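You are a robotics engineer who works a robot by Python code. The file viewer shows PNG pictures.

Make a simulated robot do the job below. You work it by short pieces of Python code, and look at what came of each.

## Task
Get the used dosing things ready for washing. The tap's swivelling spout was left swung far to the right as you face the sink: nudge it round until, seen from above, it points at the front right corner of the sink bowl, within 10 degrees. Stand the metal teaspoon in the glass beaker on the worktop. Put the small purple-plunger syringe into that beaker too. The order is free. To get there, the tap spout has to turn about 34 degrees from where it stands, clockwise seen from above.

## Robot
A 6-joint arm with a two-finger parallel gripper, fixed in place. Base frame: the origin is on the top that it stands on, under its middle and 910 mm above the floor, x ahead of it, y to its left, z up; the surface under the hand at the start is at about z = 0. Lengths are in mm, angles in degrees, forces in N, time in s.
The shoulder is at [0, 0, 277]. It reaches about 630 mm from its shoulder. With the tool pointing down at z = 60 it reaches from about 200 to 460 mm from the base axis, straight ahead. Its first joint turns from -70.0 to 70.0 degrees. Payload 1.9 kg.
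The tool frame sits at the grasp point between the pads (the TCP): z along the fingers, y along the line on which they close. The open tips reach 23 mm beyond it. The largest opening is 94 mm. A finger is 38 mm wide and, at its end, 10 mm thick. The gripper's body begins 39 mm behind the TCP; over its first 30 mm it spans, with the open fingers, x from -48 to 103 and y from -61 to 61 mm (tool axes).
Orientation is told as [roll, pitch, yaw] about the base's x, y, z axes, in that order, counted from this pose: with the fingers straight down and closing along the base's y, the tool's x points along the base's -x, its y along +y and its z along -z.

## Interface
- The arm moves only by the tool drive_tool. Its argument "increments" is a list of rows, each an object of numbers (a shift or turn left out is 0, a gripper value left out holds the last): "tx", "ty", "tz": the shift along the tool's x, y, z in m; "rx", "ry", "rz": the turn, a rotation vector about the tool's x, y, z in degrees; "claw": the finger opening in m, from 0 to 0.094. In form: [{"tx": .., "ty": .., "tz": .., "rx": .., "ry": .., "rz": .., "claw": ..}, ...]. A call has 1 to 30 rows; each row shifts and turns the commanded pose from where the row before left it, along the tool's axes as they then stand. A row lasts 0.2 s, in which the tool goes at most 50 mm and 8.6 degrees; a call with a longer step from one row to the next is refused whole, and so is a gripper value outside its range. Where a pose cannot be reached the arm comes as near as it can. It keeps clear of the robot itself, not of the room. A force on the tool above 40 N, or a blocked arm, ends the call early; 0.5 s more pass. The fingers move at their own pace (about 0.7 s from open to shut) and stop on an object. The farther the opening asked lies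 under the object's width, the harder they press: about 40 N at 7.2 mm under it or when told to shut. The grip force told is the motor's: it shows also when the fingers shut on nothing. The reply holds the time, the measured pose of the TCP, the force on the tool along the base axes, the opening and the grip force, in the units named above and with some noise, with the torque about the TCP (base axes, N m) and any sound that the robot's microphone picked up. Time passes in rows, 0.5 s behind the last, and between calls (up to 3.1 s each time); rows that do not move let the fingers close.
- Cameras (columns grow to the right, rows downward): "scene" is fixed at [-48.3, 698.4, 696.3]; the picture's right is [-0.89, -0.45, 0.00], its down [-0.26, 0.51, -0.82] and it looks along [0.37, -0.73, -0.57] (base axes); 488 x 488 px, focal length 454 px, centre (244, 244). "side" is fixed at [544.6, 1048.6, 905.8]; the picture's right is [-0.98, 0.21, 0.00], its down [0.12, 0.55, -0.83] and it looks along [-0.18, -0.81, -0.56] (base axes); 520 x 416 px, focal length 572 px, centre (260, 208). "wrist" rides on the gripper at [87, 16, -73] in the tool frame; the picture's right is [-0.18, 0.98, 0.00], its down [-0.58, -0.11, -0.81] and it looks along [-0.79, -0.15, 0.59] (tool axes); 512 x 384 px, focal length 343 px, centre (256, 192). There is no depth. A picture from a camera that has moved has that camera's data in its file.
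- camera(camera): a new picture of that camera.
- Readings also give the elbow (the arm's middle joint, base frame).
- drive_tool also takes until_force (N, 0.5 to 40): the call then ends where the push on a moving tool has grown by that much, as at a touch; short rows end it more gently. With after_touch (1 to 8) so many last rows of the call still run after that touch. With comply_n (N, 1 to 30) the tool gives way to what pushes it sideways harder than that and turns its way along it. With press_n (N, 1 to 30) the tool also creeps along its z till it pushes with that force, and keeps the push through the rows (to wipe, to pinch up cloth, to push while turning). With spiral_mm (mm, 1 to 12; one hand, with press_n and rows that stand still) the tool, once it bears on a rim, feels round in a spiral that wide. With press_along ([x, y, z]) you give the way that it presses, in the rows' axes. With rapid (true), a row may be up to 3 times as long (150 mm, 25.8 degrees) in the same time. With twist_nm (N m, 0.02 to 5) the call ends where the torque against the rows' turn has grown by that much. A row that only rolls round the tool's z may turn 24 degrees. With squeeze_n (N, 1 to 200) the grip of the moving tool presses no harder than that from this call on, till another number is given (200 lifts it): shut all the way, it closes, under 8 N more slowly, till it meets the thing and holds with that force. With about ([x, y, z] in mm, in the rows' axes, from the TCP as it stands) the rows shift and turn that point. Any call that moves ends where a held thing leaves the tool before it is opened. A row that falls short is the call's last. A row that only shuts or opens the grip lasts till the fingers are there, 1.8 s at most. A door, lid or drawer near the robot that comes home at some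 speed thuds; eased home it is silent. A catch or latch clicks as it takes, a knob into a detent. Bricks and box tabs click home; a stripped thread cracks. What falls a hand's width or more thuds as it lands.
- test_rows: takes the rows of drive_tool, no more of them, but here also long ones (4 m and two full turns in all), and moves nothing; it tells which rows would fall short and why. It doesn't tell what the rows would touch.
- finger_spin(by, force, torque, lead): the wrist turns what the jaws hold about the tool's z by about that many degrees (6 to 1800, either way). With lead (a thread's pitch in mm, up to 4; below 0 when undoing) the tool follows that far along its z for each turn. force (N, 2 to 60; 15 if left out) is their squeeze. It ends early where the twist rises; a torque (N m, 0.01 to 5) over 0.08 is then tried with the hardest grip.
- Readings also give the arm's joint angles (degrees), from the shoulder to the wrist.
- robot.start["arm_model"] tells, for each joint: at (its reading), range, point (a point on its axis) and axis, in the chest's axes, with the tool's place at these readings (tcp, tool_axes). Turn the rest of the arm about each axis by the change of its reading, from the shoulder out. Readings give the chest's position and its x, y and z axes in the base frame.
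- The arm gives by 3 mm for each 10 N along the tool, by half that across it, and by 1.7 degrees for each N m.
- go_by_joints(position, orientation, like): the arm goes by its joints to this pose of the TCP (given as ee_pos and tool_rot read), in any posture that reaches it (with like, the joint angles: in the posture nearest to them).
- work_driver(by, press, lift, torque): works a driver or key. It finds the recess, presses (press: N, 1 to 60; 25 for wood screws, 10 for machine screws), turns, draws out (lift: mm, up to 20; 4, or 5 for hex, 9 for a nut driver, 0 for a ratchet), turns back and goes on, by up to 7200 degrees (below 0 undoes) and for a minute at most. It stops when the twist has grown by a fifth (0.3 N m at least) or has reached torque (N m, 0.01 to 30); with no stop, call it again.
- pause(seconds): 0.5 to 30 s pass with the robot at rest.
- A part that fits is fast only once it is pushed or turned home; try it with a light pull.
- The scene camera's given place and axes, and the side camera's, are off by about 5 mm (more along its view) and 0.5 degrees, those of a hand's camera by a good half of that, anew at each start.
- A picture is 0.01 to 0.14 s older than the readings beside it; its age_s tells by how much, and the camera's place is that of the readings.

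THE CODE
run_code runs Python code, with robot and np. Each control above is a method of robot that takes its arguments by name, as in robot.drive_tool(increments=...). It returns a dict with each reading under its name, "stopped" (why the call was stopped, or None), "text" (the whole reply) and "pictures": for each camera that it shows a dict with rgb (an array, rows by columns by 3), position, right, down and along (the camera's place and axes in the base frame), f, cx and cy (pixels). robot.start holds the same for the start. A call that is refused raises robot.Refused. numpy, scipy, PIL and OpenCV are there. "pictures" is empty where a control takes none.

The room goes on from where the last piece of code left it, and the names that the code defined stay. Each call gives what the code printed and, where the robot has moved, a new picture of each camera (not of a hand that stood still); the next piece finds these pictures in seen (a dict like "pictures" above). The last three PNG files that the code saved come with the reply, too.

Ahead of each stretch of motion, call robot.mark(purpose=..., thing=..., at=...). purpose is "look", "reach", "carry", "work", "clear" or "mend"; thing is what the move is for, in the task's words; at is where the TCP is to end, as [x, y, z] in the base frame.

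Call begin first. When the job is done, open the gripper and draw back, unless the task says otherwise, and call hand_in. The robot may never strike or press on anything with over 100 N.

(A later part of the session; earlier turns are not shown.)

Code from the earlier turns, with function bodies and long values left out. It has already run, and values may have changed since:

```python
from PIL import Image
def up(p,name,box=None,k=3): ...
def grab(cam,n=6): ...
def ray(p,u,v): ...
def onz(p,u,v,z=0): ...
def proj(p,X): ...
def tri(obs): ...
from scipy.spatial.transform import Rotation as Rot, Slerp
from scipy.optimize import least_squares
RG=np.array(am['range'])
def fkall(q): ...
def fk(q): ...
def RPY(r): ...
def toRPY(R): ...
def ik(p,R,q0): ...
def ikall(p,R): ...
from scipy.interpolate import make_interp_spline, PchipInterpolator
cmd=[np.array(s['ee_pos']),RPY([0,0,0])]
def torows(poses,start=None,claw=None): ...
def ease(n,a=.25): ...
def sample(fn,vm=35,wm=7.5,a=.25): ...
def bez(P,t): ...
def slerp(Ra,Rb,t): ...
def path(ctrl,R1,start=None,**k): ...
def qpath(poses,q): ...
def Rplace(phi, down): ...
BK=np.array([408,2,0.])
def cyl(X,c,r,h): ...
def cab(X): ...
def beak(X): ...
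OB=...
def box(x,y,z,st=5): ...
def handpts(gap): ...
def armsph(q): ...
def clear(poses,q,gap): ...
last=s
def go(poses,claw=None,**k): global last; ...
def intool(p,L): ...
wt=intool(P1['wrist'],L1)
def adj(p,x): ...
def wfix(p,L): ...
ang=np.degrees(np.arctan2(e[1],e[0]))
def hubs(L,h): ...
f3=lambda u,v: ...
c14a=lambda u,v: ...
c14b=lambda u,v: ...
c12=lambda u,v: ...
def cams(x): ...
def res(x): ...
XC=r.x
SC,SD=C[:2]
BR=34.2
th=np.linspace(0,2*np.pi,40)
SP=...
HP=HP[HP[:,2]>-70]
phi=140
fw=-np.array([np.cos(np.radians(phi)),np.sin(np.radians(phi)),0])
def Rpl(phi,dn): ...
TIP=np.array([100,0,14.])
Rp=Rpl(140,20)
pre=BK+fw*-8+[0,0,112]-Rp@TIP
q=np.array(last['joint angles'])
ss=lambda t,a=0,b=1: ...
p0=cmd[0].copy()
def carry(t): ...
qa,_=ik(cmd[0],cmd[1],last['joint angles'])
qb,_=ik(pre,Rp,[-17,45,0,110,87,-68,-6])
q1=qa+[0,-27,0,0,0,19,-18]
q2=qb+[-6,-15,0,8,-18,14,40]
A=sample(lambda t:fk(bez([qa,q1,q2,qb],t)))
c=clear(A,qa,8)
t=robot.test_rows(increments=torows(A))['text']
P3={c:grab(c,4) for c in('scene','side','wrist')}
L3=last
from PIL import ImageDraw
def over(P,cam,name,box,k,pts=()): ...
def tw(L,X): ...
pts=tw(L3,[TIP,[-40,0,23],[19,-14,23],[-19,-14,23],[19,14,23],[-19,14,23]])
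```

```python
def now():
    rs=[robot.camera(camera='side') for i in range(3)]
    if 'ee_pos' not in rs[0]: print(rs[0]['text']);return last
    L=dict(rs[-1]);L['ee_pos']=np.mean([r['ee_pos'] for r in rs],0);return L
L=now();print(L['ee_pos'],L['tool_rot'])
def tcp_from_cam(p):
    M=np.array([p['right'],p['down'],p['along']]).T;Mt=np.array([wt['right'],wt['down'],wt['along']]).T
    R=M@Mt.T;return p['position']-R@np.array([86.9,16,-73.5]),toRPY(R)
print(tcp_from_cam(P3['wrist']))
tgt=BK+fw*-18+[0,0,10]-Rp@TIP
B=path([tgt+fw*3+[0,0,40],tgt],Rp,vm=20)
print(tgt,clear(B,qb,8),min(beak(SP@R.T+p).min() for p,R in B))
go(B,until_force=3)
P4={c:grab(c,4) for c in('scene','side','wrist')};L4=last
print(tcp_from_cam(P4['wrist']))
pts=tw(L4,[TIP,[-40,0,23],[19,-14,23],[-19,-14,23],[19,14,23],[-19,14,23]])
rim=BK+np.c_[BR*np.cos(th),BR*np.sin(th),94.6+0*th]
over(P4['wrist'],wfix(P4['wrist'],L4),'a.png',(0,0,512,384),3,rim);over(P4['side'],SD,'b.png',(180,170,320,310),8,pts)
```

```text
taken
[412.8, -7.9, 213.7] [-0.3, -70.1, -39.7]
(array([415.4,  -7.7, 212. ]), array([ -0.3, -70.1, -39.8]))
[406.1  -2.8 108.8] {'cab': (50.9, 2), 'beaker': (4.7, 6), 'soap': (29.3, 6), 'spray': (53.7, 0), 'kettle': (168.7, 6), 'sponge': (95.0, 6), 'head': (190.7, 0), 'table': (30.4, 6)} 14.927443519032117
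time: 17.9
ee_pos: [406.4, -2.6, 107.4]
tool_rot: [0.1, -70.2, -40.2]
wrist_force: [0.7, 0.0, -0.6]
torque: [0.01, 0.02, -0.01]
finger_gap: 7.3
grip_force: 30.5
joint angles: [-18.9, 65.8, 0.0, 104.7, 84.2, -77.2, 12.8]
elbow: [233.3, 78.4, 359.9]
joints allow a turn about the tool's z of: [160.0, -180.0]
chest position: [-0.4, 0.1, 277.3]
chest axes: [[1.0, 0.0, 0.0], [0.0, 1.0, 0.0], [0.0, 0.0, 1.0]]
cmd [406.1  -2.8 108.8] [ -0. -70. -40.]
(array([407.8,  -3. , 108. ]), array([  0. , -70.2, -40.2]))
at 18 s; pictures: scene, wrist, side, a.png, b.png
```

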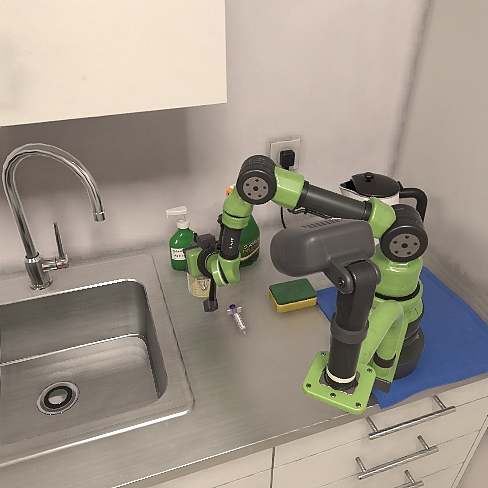

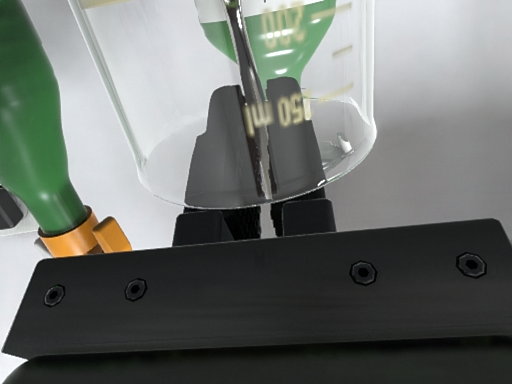

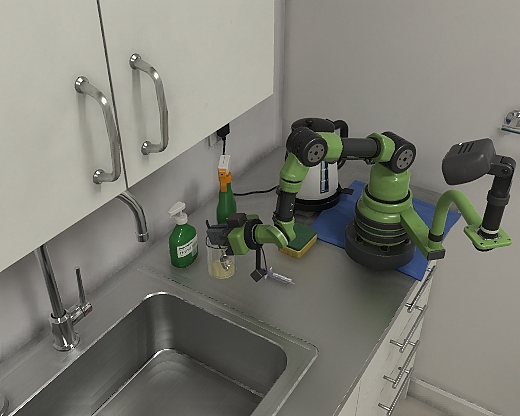

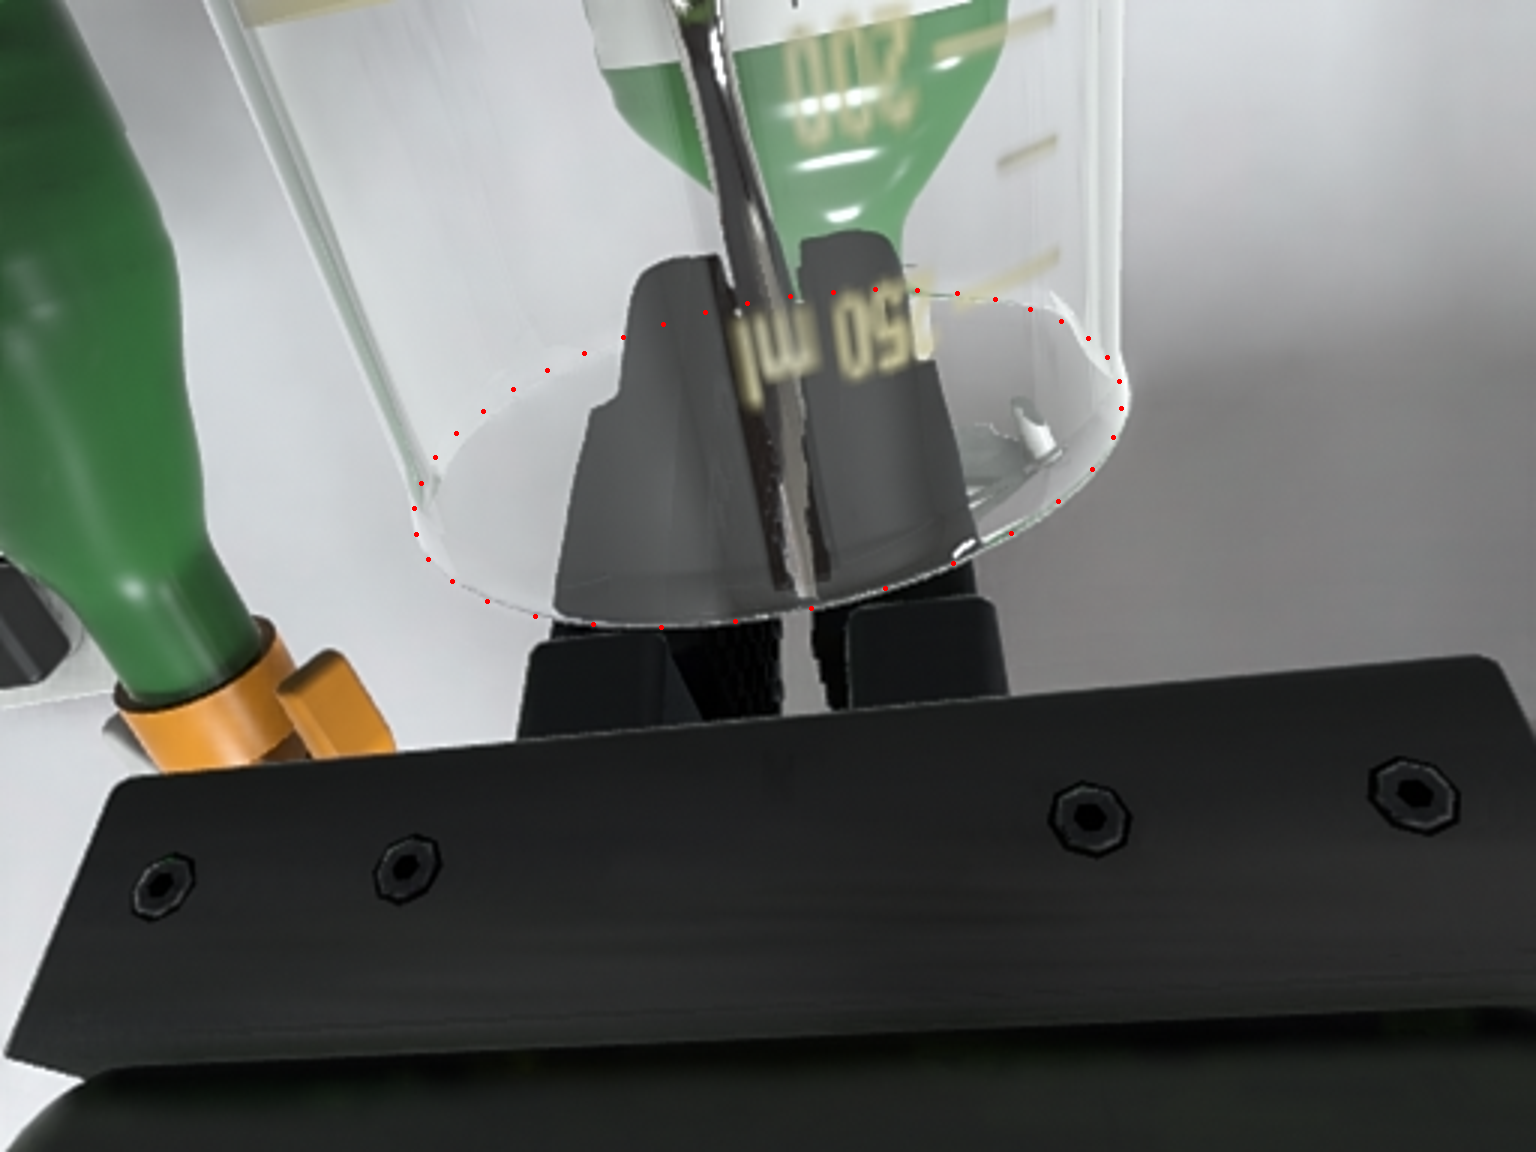

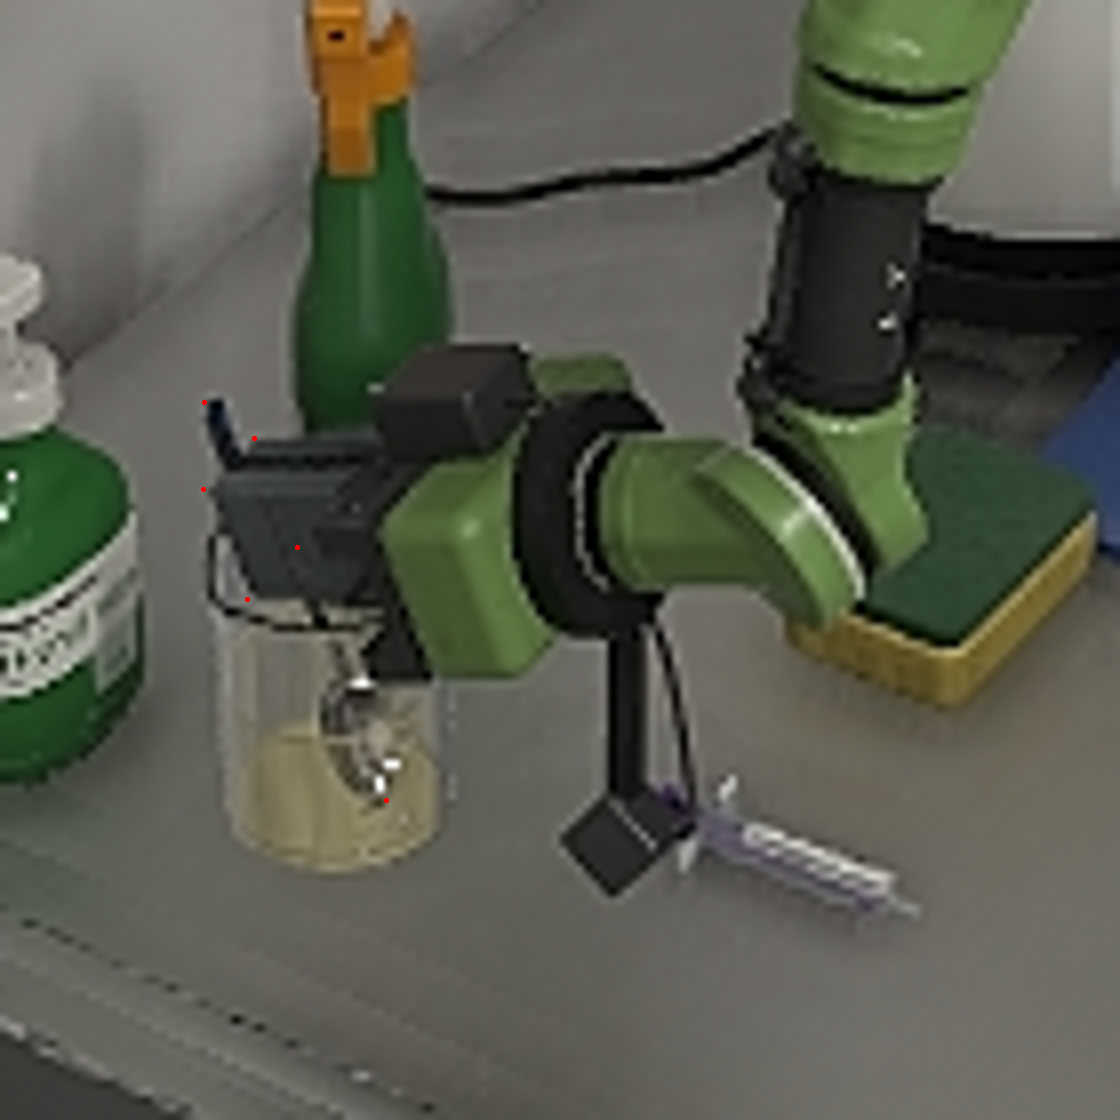

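```python
robot.mark(purpose='clear',thing='metal teaspoon',at=cmd[0].tolist())
go([tuple(cmd)],claw=16)
P5={c:grab(c,4) for c in('scene','side','wrist')};L5=last
over(P5['wrist'],wfix(P5['wrist'],L5),'a.png',(0,0,512,384),2,rim);over(P5['side'],SD,'b.png',(180,170,320,310),8)
```

```text
time: 18.7
ee_pos: [406.4, -2.5, 107.3]
tool_rot: [0.1, -70.2, -40.2]
wrist_force: [-0.4, 0.0, 0.4]
mean force: [0.0, 0.06, -0.03]
torque: [-0.02, -0.01, 0.04]
finger_gap: 16.6
grip_force: 0.0
joint angles: [-18.9, 65.8, 0.0, 104.7, 84.2, -77.2, 12.8]
elbow: [232.4, 82.0, 362.6]
joints allow a turn about the tool's z of: [160.0, -180.0]
chest position: [-0.4, 0.1, 277.3]
chest axes: [[1.0, 0.0, 0.0], [0.0, 1.0, 0.0], [0.0, 0.0, 1.0]]
cmd [406.1  -2.8 108.8] [ -0. -70. -40.]
at 19 s; pictures: scene, wrist, side, a.png, b.png
```

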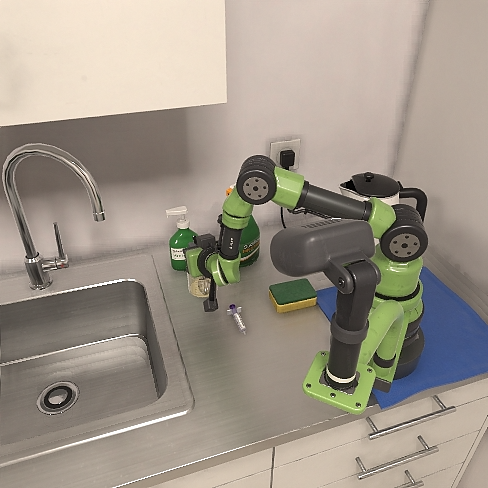

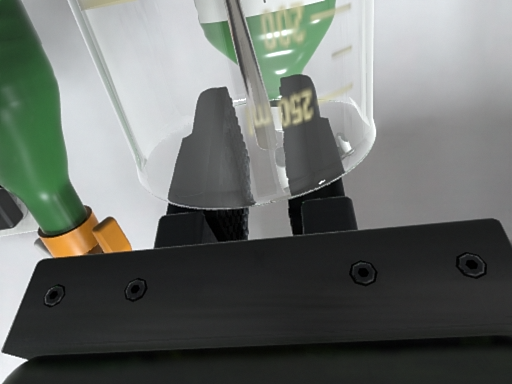

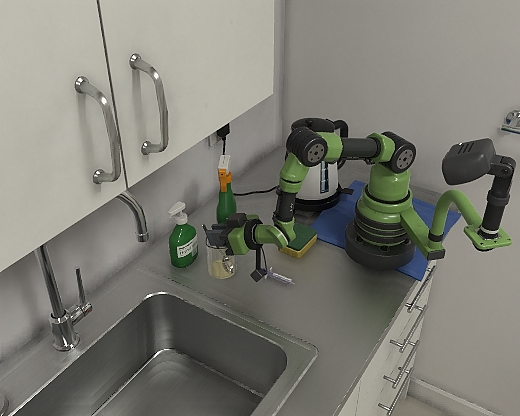

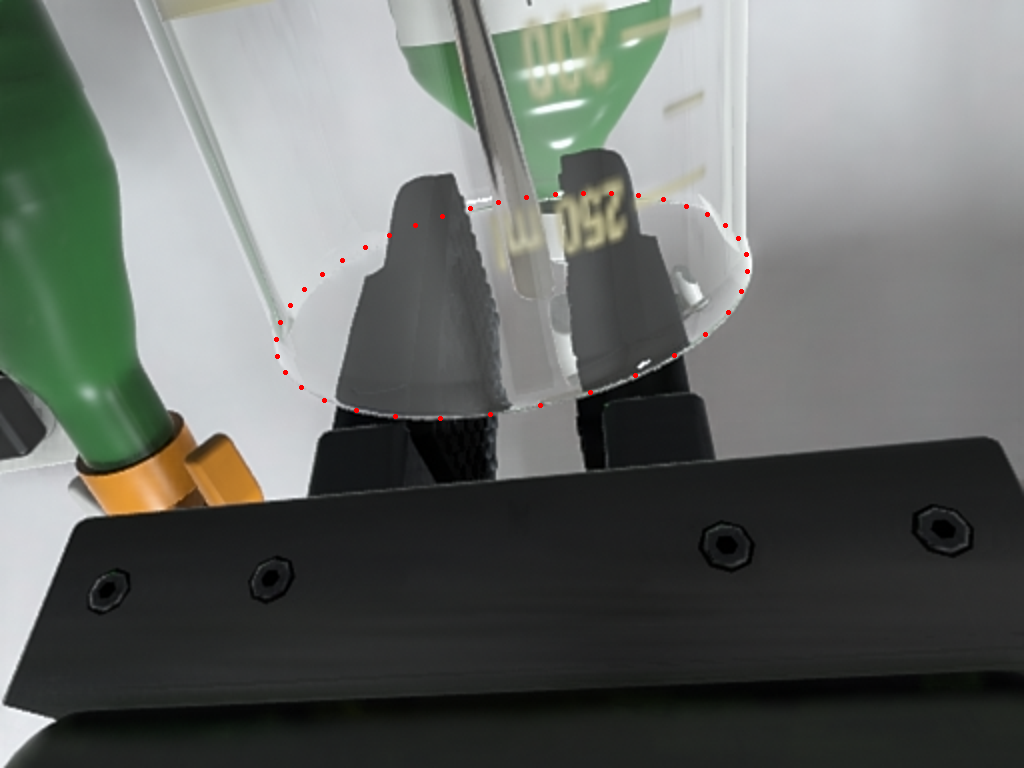

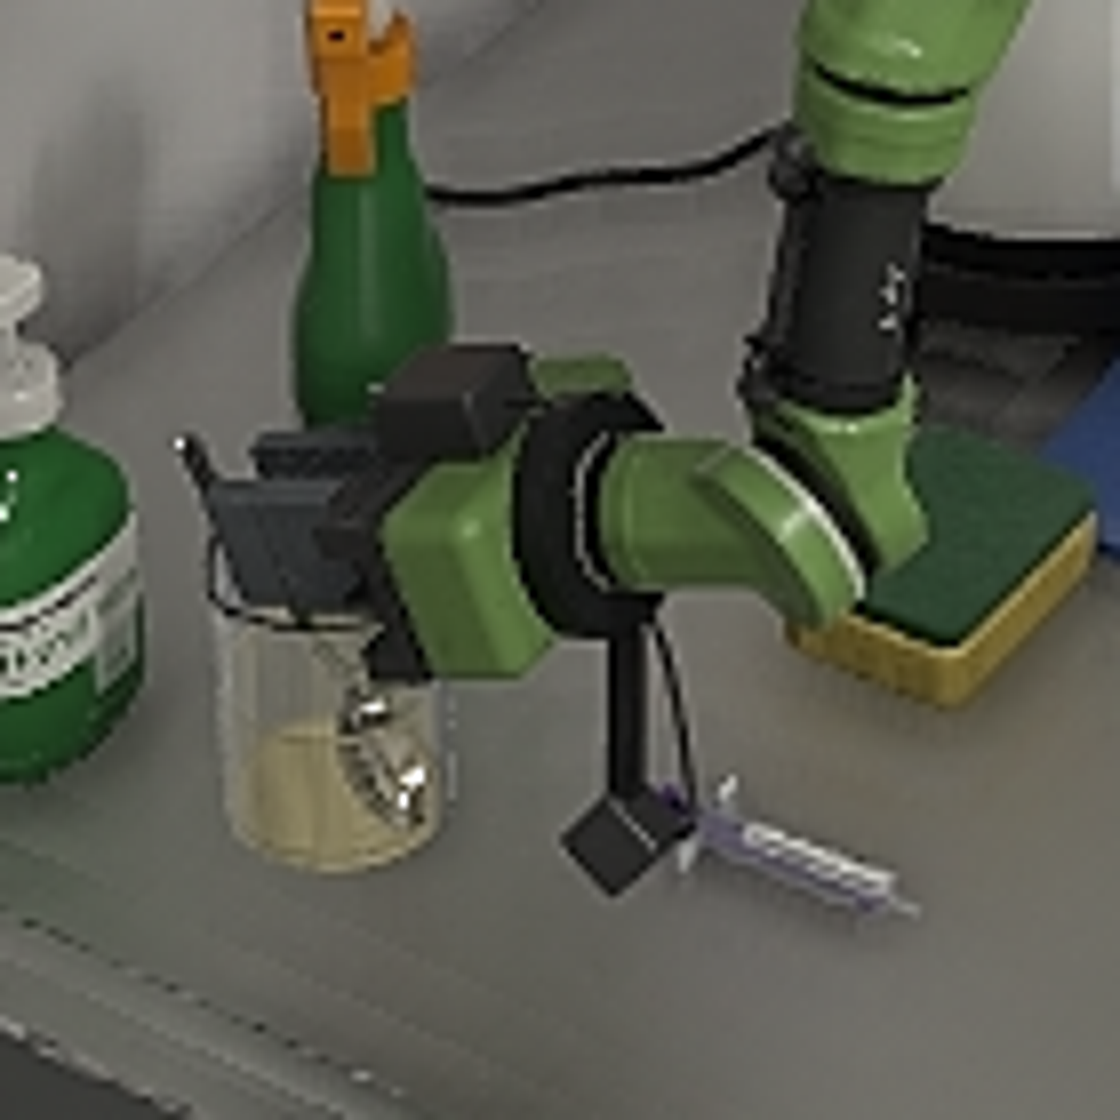

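```python
def seg(X,a,b):
    d=b-a;t=np.clip((X-a)@d/(d@d),0,1);return np.linalg.norm(X-a-t[:,None]*d,axis=1)
SA,SB=BK+fw*-30+[0,0,3],BK+fw*49+[0,0,119]
OB['spoon']=lambda X:seg(X,SA,SB)-4
f8a=lambda u,v:(SC,170+u/8,230+v/8);f8b=lambda u,v:(SD,195+u/8,215+v/8)
Y0=tri([f8a(499,611),f8b(543,448)])[0];Y1=tri([f8a(603,836),f8b(802,552)])[0];ey=(Y1-Y0)*[1,1,0];ey/=np.linalg.norm(ey)
for nm,a,b in[('w1',(458,660),(563,500)),('w2',(572,632),(611,428)),('barrel end',(587,800),(765,535))]:
    X,e_=tri([f8a(*a),f8b(*b)]);print(nm,X,e_,(X-Y0)@ey)
def syr(al,d):  # syringe points in the tool frame; rear finger corner d from the plunger's end
    c=np.linspace(0,2*np.pi,12)
    P=np.vstack([np.c_[x+0*c,r*np.cos(c),6.5+r*np.sin(c)] for x,r in[(0,7),(14,6.5),(30,6.5),(50,6.5),(65,6.5),(77,6.5),(89,2)]]+[[[13,16,6.5],[13,-16,6.5],[42,0,6.5]]])
    P=np.c_[P[:,0]-d,P[:,1],1.5-P[:,2]]@Rot.from_euler('y',al,degrees=True).as_matrix()
    return P+[-19,0,23]
H2=handpts(18);H2=H2[(H2[:,2]>-60)&((H2[:,0]>18)|(H2[:,2]>22))]
for al,d in[(0,17),(15,20),(25,22)]:
  S=syr(al,d)
  for ph in(140,170,195):
    f=-np.array([np.cos(np.radians(ph)),np.sin(np.radians(ph)),0]);n=np.array([-f[1],f[0],0]);best=None
    for dn in range(15,61,5):
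        R=Rpl(ph,dn);Hh=H2@R.T;Ss=S@R.T;Al=np.vstack([Hh,Ss])
        for xo in range(-12,14,2):
          for yo in(0,3):
            for z in np.arange(90,116,1):
                p=BK+f*xo+n*yo+[0,0,z]
                if best and Ss[-1,2]+z>=best[0]:break
                if beak(Al+p).min()>3.5 and OB['spoon'](Al+p).min()>2:best=(Ss[-1,2]+z,dn,xo,yo,z,Ss[:,2].min()+z);break
    print(al,ph,np.array(best))
```

```text
w1 [309.6  54.4   8. ] [1. 1.] 17.53780237437706
w2 [288.   27.3   7.1] [0.6 0.6] 13.929730051781272
barrel end [255.2  83.6   7.3] [0.5 0.5] 76.76502259769309
0 140 [ 90.8  35.    0.    0.  106.   51.1]
0 170 [ 90.8  40.   -2.    0.  107.   53.6]
0 195 [ 91.   45.    0.    3.  108.   56.4]
15 140 [ 86.4  50.   -4.    0.  107.   46.8]
15 170 [ 87.4  55.   -4.    0.  109.   50.1]
15 195 [ 86.4  55.   -4.    0.  108.   49.1]
25 140 [ 84.1  60.   -4.    0.  108.   44.4]
25 170 [ 86.1  60.   -6.    0.  110.   46.4]
25 195 [ 85.1  60.   -4.    0.  109.   45.4]
at 19 s; pictures: none, as the robot has not moved
```

```python
ay=np.degrees(np.arctan2(ey[1],ey[0]));Ry=RPY([0,0,ay-180]);gy=Y0+ey*39;gy[2]=24.5;prey=gy+[0,0,33]
qa,_=ik(cmd[0],cmd[1],last['joint angles']);qb,_=ik(prey,Ry,[-11,50,0,113,-4,18,51])
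qm,_=ik(cmd[0]-fw*28+[0,0,38],Rpl(140,27),qa);qn,_=ik(prey+[0,0,50],Ry,qb)
q2=qn+[-3,0,0,2,20,-28,-6]
A=sample(lambda t:fk(bez([qa,qm,q2,qb],t)),vm=22,wm=7)
gaps=[16.6]*4+[34]*(len(A)-4)
print(qpath(A,qa));print(clear(A,qa,gaps));print([round(beak(handpts(g_)@R.T+p).min()) for (p,R),g_ in zip(A,gaps)]);print(robot.test_rows(increments=torows(A))['text'])
```

```text
[[404.4  -0.  113.5 -19.3  63.9   0.  106.   84.2 -75.5  11.8   0. ]
 [403.3   6.8 119.  -19.7  61.1   0.  107.7  82.4 -71.4  11.4   0. ]
 [403.4  16.1 121.8 -19.7  58.5   0.  109.3  78.6 -66.   12.3   0. ]
 [403.5  28.  122.2 -19.5  56.    0.  110.8  72.9 -59.3  14.4   0. ]
 [402.3  39.9 120.7 -19.1  54.    0.  112.   66.6 -52.4  17.1   0. ]
 [399.   51.7 118.  -18.6  52.3   0.  113.   59.8 -45.4  20.2   0. ]
 [393.1  62.7 114.1 -18.   50.9   0.  113.9  52.5 -38.2  23.6   0. ]
 [384.2  72.2 109.2 -17.2  49.7   0.  114.6  44.8 -30.8  27.4   0. ]
 [372.3  79.2 103.4 -16.4  48.8   0.  115.2  36.8 -23.1  31.4   0. ]
 [357.8  82.9  96.7 -15.5  48.2   0.  115.6  28.6 -15.4  35.5   0. ]
 [341.4  82.7  89.5 -14.6  48.    0.  115.9  20.4  -7.8  39.7   0. ]
 [324.1  78.7  81.8 -13.7  48.2   0.  116.   12.5  -0.5  43.7   0. ]
 [306.7  71.4  73.5 -12.7  49.1   0.  115.8   5.2   6.4  47.5   0. ]
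 [294.1  64.4  66.3 -12.1  50.3   0.  115.4   0.3  11.   50.    0. ]
 [286.1  59.5  60.7 -11.6  51.4   0.  115.1  -2.5  13.8  51.5   0. ]
 [282.   57.   57.5 -11.4  52.1   0.  114.8  -3.8  15.1  52.1   0. ]]
{'cab': (46.9, 15), 'beaker': (-0.9, 5), 'soap': (32.3, 0), 'spray': (56.2, 0), 'kettle': (164.8, 15), 'sponge': (48.5, 15), 'head': (187.6, 3), 'table': (34.5, 15), 'spoon': (8.8, 0)}
[7, 7, 1, 2, 0, -1, 0, 4, 16, 29, 42, 55, 59, 54, 50, 48]
every row is in reach
at 19 s; pictures: scene, wrist, side
```

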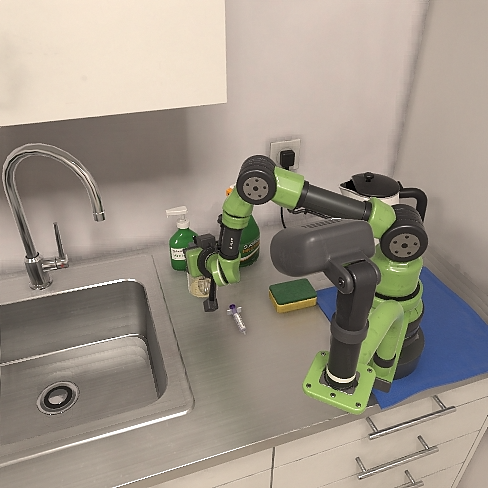

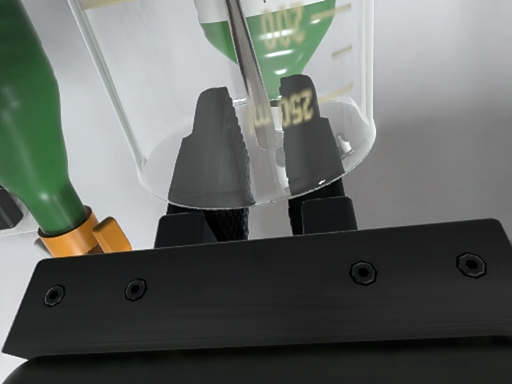

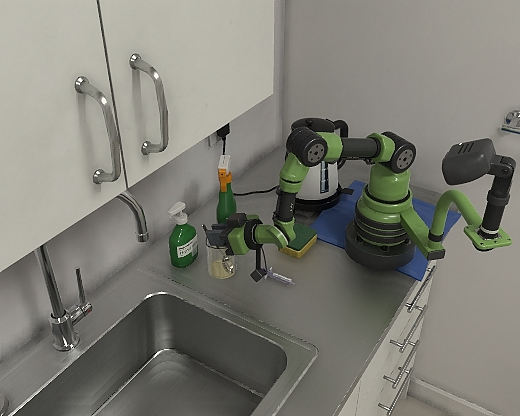

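```python
def hyb(ctrl,qa,qb,wfn=lambda t:t,**k):
    def fn(t):
        q=qa+(qb-qa)*wfn(t);p=bez(ctrl,t)
        def f(x):
            qq=q.copy();qq[[0,1,3]]=x;return fk(qq)[0]-p
        q[[0,1,3]]=least_squares(f,q[[0,1,3]],bounds=(RG[[0,1,3],0],RG[[0,1,3],1])).x;return q
    ts=np.linspace(0,1,41);sp=make_interp_spline(ts,np.array([fn(t) for t in ts]))
    return sample(lambda t:fk(sp(t)),**k)
p0=cmd[0].copy()
A=hyb([p0,p0-fw*25+[0,0,62],prey+fw*25+[0,0,95],prey],qa,qb,wfn=lambda t:.5*t+.5*ss(t),vm=22,wm=7)
gaps=[16.6]*4+[34]*(len(A)-4)
print(qpath(A,qa));print(clear(A,qa,gaps));print([round(beak(handpts(g_)@R.T+p).min()) for (p,R),g_ in zip(A,gaps)]);print(robot.test_rows(increments=torows(A))['text'])
```

```text
[[404.3  -1.3 114.  -18.9  63.6   0.  106.8  82.7 -75.6  13.3   0. ]
 [400.1   1.4 122.5 -18.6  60.1   0.  110.4  79.6 -72.4  14.7   0. ]
 [393.5   5.1 131.2 -18.1  55.6   0.  114.8  74.9 -67.4  16.8   0. ]
 [384.7   9.5 138.4 -17.1  50.7   0.  119.4  68.6 -60.8  19.6   0. ]
 [375.4  13.8 142.7 -15.8  46.6   0.  123.   62.  -54.   22.6   0. ]
 [365.6  18.1 144.7 -14.4  43.1   0.  125.8  55.2 -46.8  25.7   0. ]
 [355.3  22.4 144.5 -12.8  40.2   0.  127.8  48.  -39.2  28.9   0. ]
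 [344.5  26.9 142.1 -11.2  38.1   0.  128.9  40.4 -31.3  32.3   0. ]
 [333.3  31.6 137.3  -9.8  37.    0.  129.1  32.6 -23.   35.8   0. ]
 [321.9  36.4 129.7  -8.8  36.9   0.  128.4  24.7 -14.7  39.3   0. ]
 [310.9  41.3 119.2  -8.3  38.2   0.  126.7  16.9  -6.6  42.8   0. ]
 [300.6  46.1 105.5  -8.6  40.7   0.  124.1   9.7   1.   46.1   0. ]
 [291.5  50.8  88.2  -9.5  44.6   0.  120.8   3.2   7.8  49.    0. ]
 [286.1  54.   73.4 -10.5  48.2   0.  117.9  -0.8  12.   50.8   0. ]
 [283.3  56.   63.  -11.1  50.7   0.  115.9  -2.9  14.2  51.7   0. ]
 [282.   57.   57.5 -11.4  52.1   0.  114.8  -3.8  15.1  52.1   0. ]]
{'cab': (46.9, 15), 'beaker': (7.4, 0), 'soap': (31.8, 0), 'spray': (55.1, 0), 'kettle': (164.8, 15), 'sponge': (48.5, 15), 'head': (190.7, 15), 'table': (34.5, 15), 'spoon': (8.8, 0)}
[7, 12, 17, 18, 13, 17, 26, 32, 34, 36, 39, 49, 61, 56, 50, 48]
every row is in reach
at 19 s; pictures: scene, wrist, side
```

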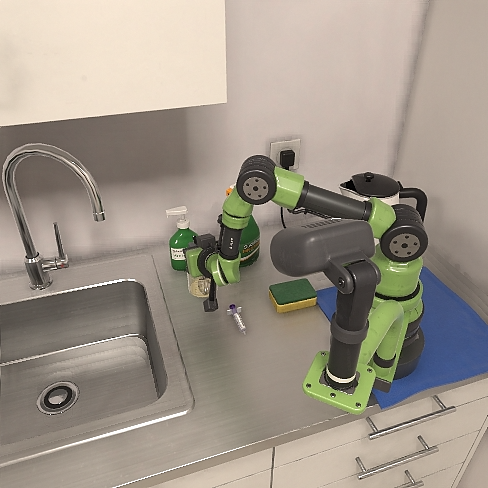

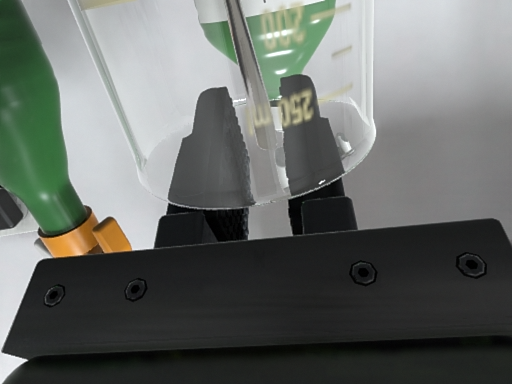

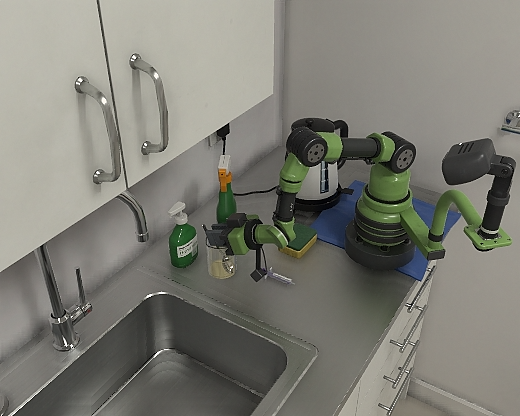

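```python
gaps=[16]*5+[32]*(len(A)-5)
robot.mark(purpose='reach',thing='small purple-plunger syringe',at=gy.tolist())
go(A,claw=gaps)
P6={c:grab(c,4) for c in('scene','side','wrist')};L6=last
XW=XC[12:18]
over(P6['wrist'],wfix(P6['wrist'],L6),'a.png',(0,0,512,384),3,[Y0,Y1,Y0+ey*15.7,Y0+ey*20,Y0+ey*58]);over(P6['side'],SD,'b.png',(180,170,320,310),8,[SA,SB])
```

```text
time: 22.3
ee_pos: [280.9, 57.0, 57.6]
tool_rot: [0.0, 0.0, -44.6]
wrist_force: [0.5, -0.1, 0.0]
torque: [-0.01, 0.01, -0.02]
finger_gap: 32.5
grip_force: 0.0
joint angles: [-11.5, 52.0, 0.0, 115.0, -4.1, 15.2, 52.7]
elbow: [215.1, 42.5, 417.5]
joints allow a turn about the tool's z of: [120.0, -220.0]
chest position: [-0.4, 0.1, 277.3]
chest axes: [[1.0, 0.0, 0.0], [0.0, 1.0, 0.0], [0.0, 0.0, 1.0]]
cmd [282.   57.   57.5] [ -0.   -0.  -44.5]
at 22 s; pictures: scene, wrist, side, a.png, b.png
```

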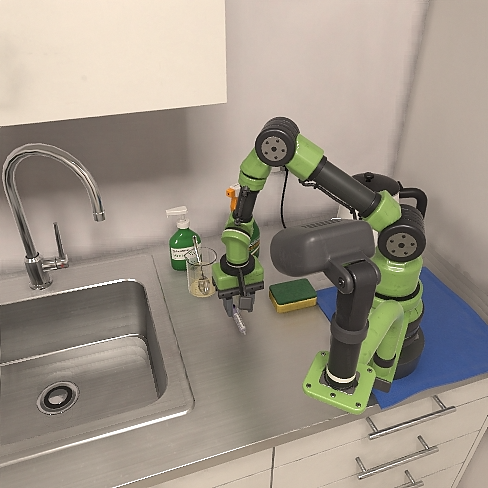

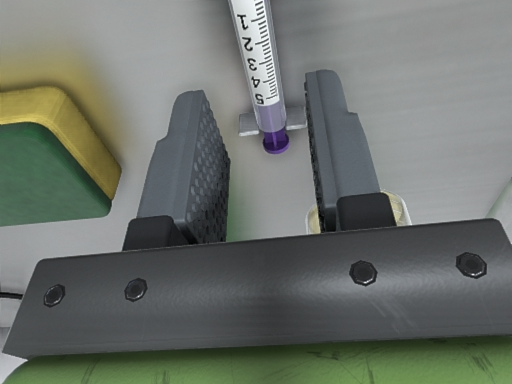

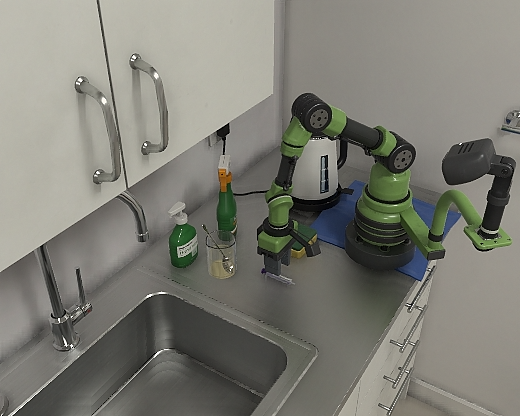

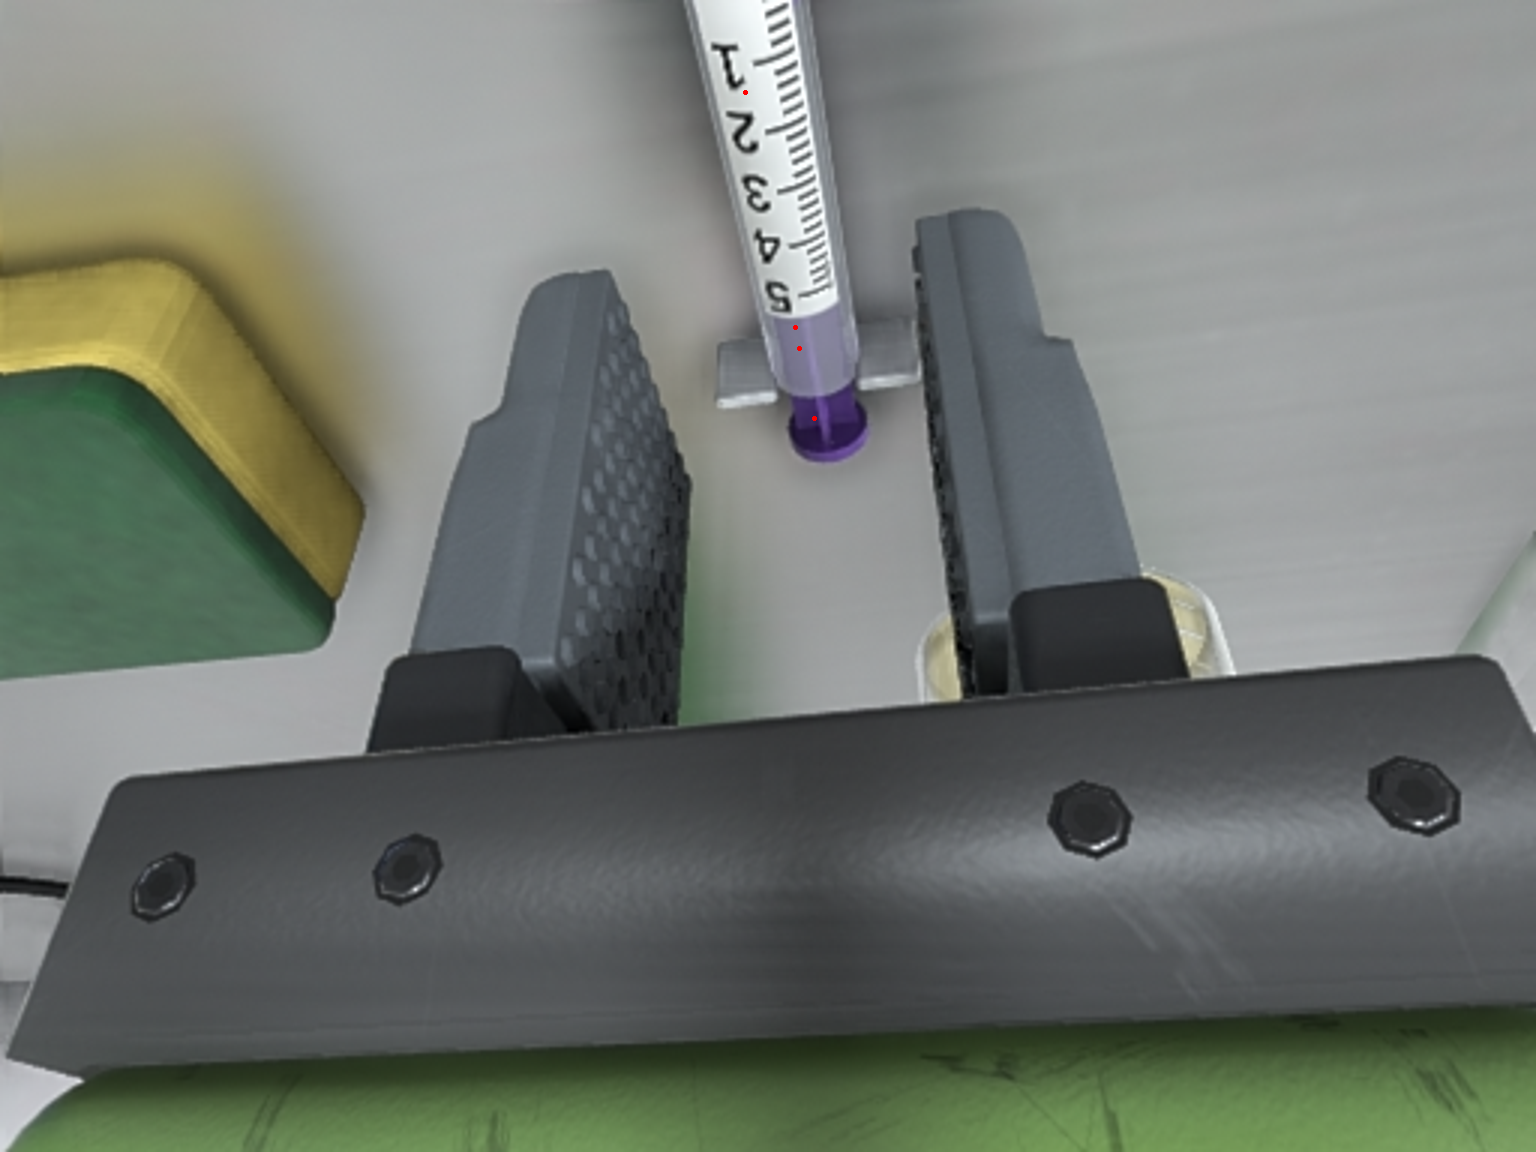

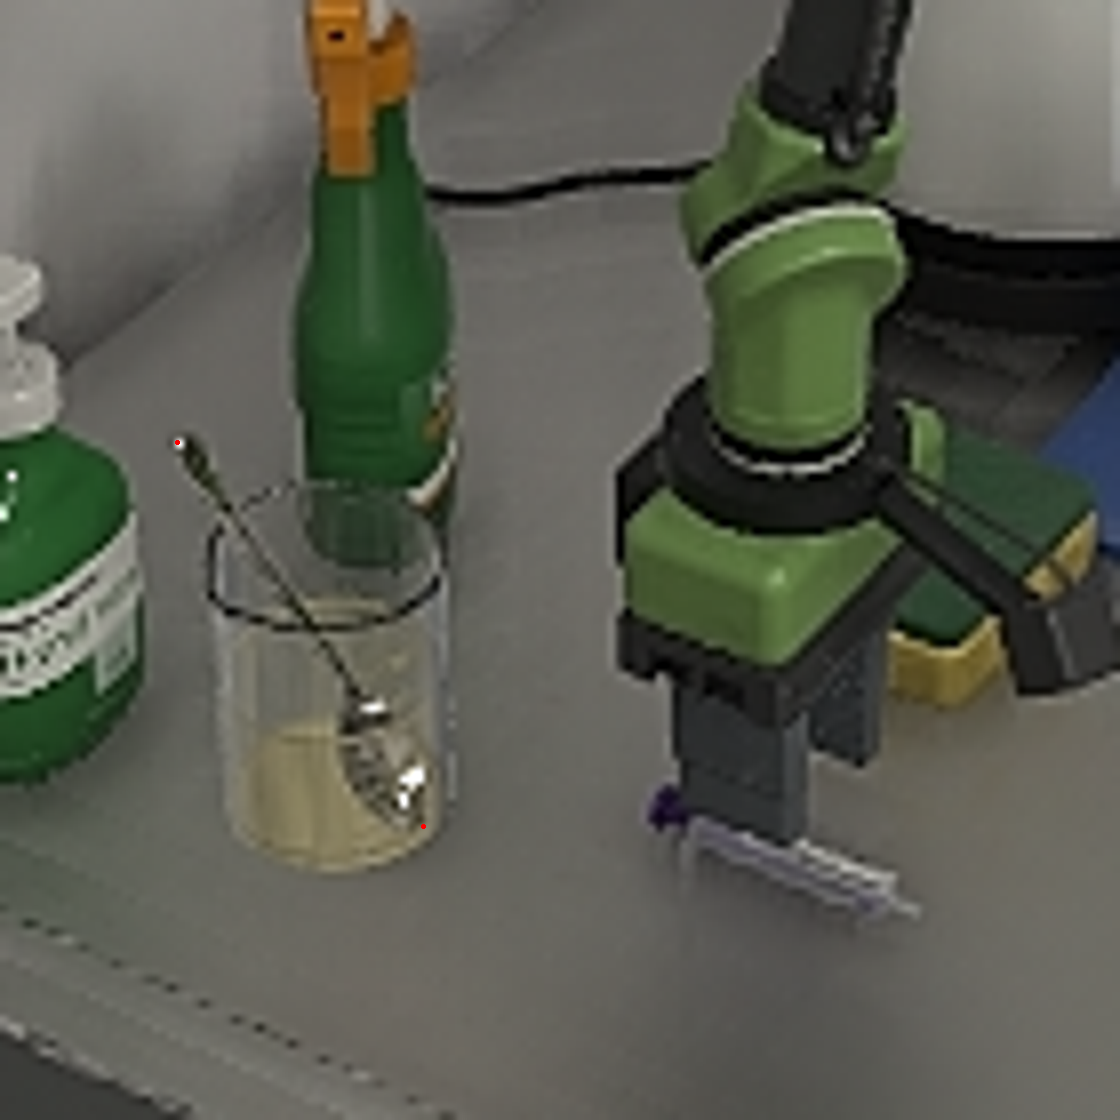

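```python
w6=wfix(P6['wrist'],L6)
a=onz(w6,828/3,432/3,7);b=onz(w6,747/3,0,7);fl=(onz(w6,719/3,343/3,0)+onz(w6,913/3,317/3,0))/2
e=(b-a)/np.linalg.norm(b-a);ay=np.degrees(np.arctan2(e[1],e[0]));print(a,b,ay,(fl-a)@e,np.linalg.norm(onz(w6,683/3,0,7)-onz(w6,810/3,0,7)))
gy=a+e*((fl-a)@e+22);gy[2]=24.7;gy+=[.7,0,0];print(gy)
Ry=RPY([0,0,ay-180])
B=path([gy+[0,0,12],gy],Ry,vm=14)
robot.mark(purpose='reach',thing='small purple-plunger syringe',at=gy.tolist())
go(B,claw=27,until_force=4)
if not last['stopped']:
    go([tuple(cmd)],claw=0,squeeze_n=14)
P7={c:grab(c,3) for c in('wrist',)};L7=last
up(P7['wrist'],'a.png',k=2)
```

```text
[313.3  28.8   7. ] [262.4  79.8   7. ] 134.96014955165495 16.52667281103721 14.705957569009476
[286.8  56.   24.7]
time: 24.1
ee_pos: [286.8, 54.4, 24.3]
tool_rot: [-0.3, 0.0, -45.2]
wrist_force: [0.0, 0.3, 0.9]
torque: [0.06, 0.0, 0.0]
finger_gap: 27.8
grip_force: 0.2
joint angles: [-10.8, 59.6, 0.0, 110.6, -3.2, 11.5, 53.4]
elbow: [228.6, 44.1, 385.8]
joints allow a turn about the tool's z of: [120.0, -230.0]
chest position: [-0.4, 0.1, 277.3]
chest axes: [[1.0, 0.0, 0.0], [0.0, 1.0, 0.0], [0.0, 0.0, 1.0]]
cmd [286.8  56.   24.7] [ -0.   0. -45.]
time: 25.5
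ee_pos: [286.8, 54.3, 24.2]
tool_rot: [-0.2, 0.0, -45.2]
wrist_force: [-0.6, 0.1, 0.0]
mean force: [-0.14, 0.1, 0.06]
torque: [0.03, -0.02, 0.0]
finger_gap: 13.2
grip_force: 11.2
joint angles: [-10.8, 59.6, 0.0, 110.6, -3.2, 11.5, 53.4]
elbow: [228.6, 44.1, 385.8]
joints allow a turn about the tool's z of: [120.0, -230.0]
chest position: [-0.4, 0.1, 277.3]
chest axes: [[1.0, 0.0, 0.0], [0.0, 1.0, 0.0], [0.0, 0.0, 1.0]]
cmd [286.8  56.   24.7] [ -0.   0. -45.]
at 26 s; pictures: scene, wrist, side, a.png
```

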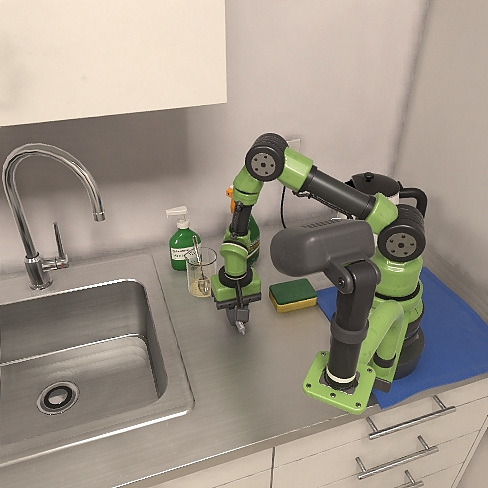

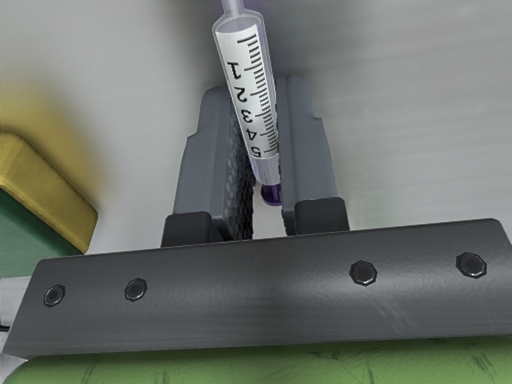

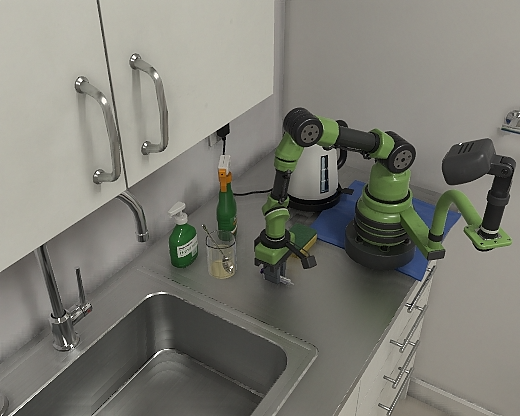

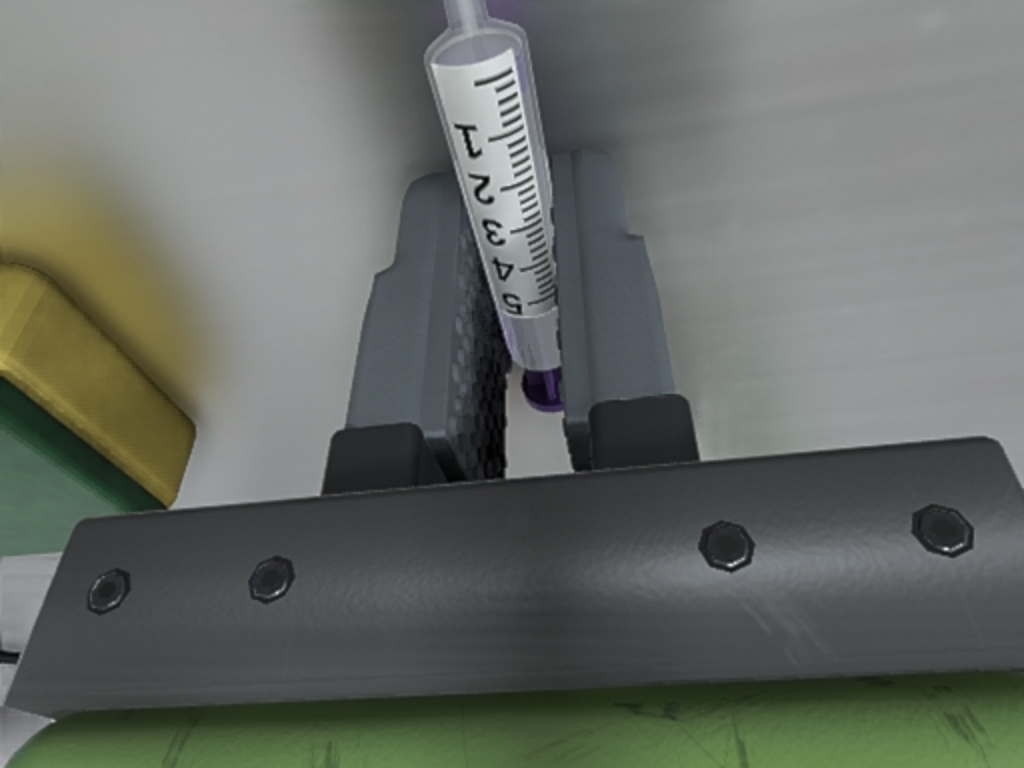

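```python
S=syr(0,18.5);COM=S[-1];print(COM,S[:,0].max())
Rq=Rpl(160,12);H3=np.vstack([handpts(g_) for g_ in(14,30,44)])
for z in np.arange(100,130,.5):
    p=BK+fw*-11-Rq@COM;p[2]=z
    if beak(H3@Rq.T+p).min()>4:break
tq=p;print(tq,(S@Rq.T+tq)[:,2].min(),beak(S@Rq.T+tq).min(),OB['spoon'](S@Rq.T+tq).min(),OB['spoon'](H3@Rq.T+tq).min(),(H3@Rq.T+tq)[:,2].min())
preq=tq+[0,0,47]+fw*3
qa,_=ik(cmd[0],cmd[1],last['joint angles']);qb,_=ik(preq,Rq,[-12,55,0,118,53,-75,15]);print(qb,_)
p0=cmd[0].copy()
A=hyb([p0,p0+[5,-3,100],preq+[-55,18,35],preq],qa,qb,wfn=lambda t:.3*t+.7*ss(t),vm=28,wm=7.5)
print(qpath(A,qa));print(clear(A,qa,14));print([round(beak(S@R.T+p).min()) for (p,R) in A]);print(robot.test_rows(increments=torows(A))['text'])
```

```text
[ 4.5  0.  18. ] 51.5
[379.7  12.  122.5] 67.97139722831108 8.926985024545456 23.03435558892113 31.203480960790635 31.706879152917708
[-16.1  54.3   0.  128.5  64.9 -96.2  30.8] 6.060579182784308e-13
[[287.2  55.8  32.  -10.9  57.7   0.  112.4  -2.2  10.3  53.1   0. ]
 [288.4  55.1  45.8 -10.7  54.3   0.  115.4  -0.7   7.8  52.6   0. ]
 [290.8  53.5  66.2 -10.3  49.4   0.  120.3   2.7   2.4  51.4   0. ]
 [294.9  50.8  89.2 -10.1  44.    0.  126.1   8.2  -6.3  49.6   0. ]
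 [299.5  48.  107.9 -10.3  40.1   0.  130.9  13.9 -15.3  47.7   0. ]
 [304.6  44.9 123.6 -11.   37.4   0.  134.7  19.8 -24.6  45.8   0. ]
 [310.1  41.7 137.  -12.   35.9   0.  137.6  25.6 -33.9  43.8   0. ]
 [316.1  38.4 148.4 -13.2  35.5   0.  139.6  31.4 -43.1  41.9   0. ]
 [322.5  35.  158.  -14.4  36.    0.  140.8  37.1 -52.1  40.    0. ]
 [329.5  31.5 165.9 -15.6  37.3   0.  141.2  42.6 -60.9  38.2   0. ]
 [337.1  27.8 171.9 -16.5  39.3   0.  140.8  47.9 -69.3  36.4   0. ]
 [345.8  23.9 176.1 -17.1  42.1   0.  139.5  53.1 -77.4  34.7   0. ]
 [356.1  19.5 177.9 -17.2  45.6   0.  137.1  58.  -85.2  33.1   0. ]
 [366.3  15.5 176.6 -17.   49.1   0.  134.   61.6 -91.   31.9   0. ]
 [375.9  12.1 172.9 -16.5  52.3   0.  130.8  64.  -94.7  31.1   0. ]
 [382.   10.  169.5 -16.1  54.3   0.  128.5  64.9 -96.2  30.8   0. ]]
{'cab': (47.1, 1), 'beaker': (39.7, 0), 'soap': (70.3, 15), 'spray': (63.5, 15), 'kettle': (162.0, 0), 'sponge': (41.6, 0), 'head': (187.9, 5), 'table': (8.5, 0), 'spoon': (54.2, 15)}
[57, 55, 51, 44, 37, 37, 46, 56, 60, 58, 51, 43, 33, 27, 25, 25]
every row is in reach
at 26 s; pictures: scene, wrist, side
```

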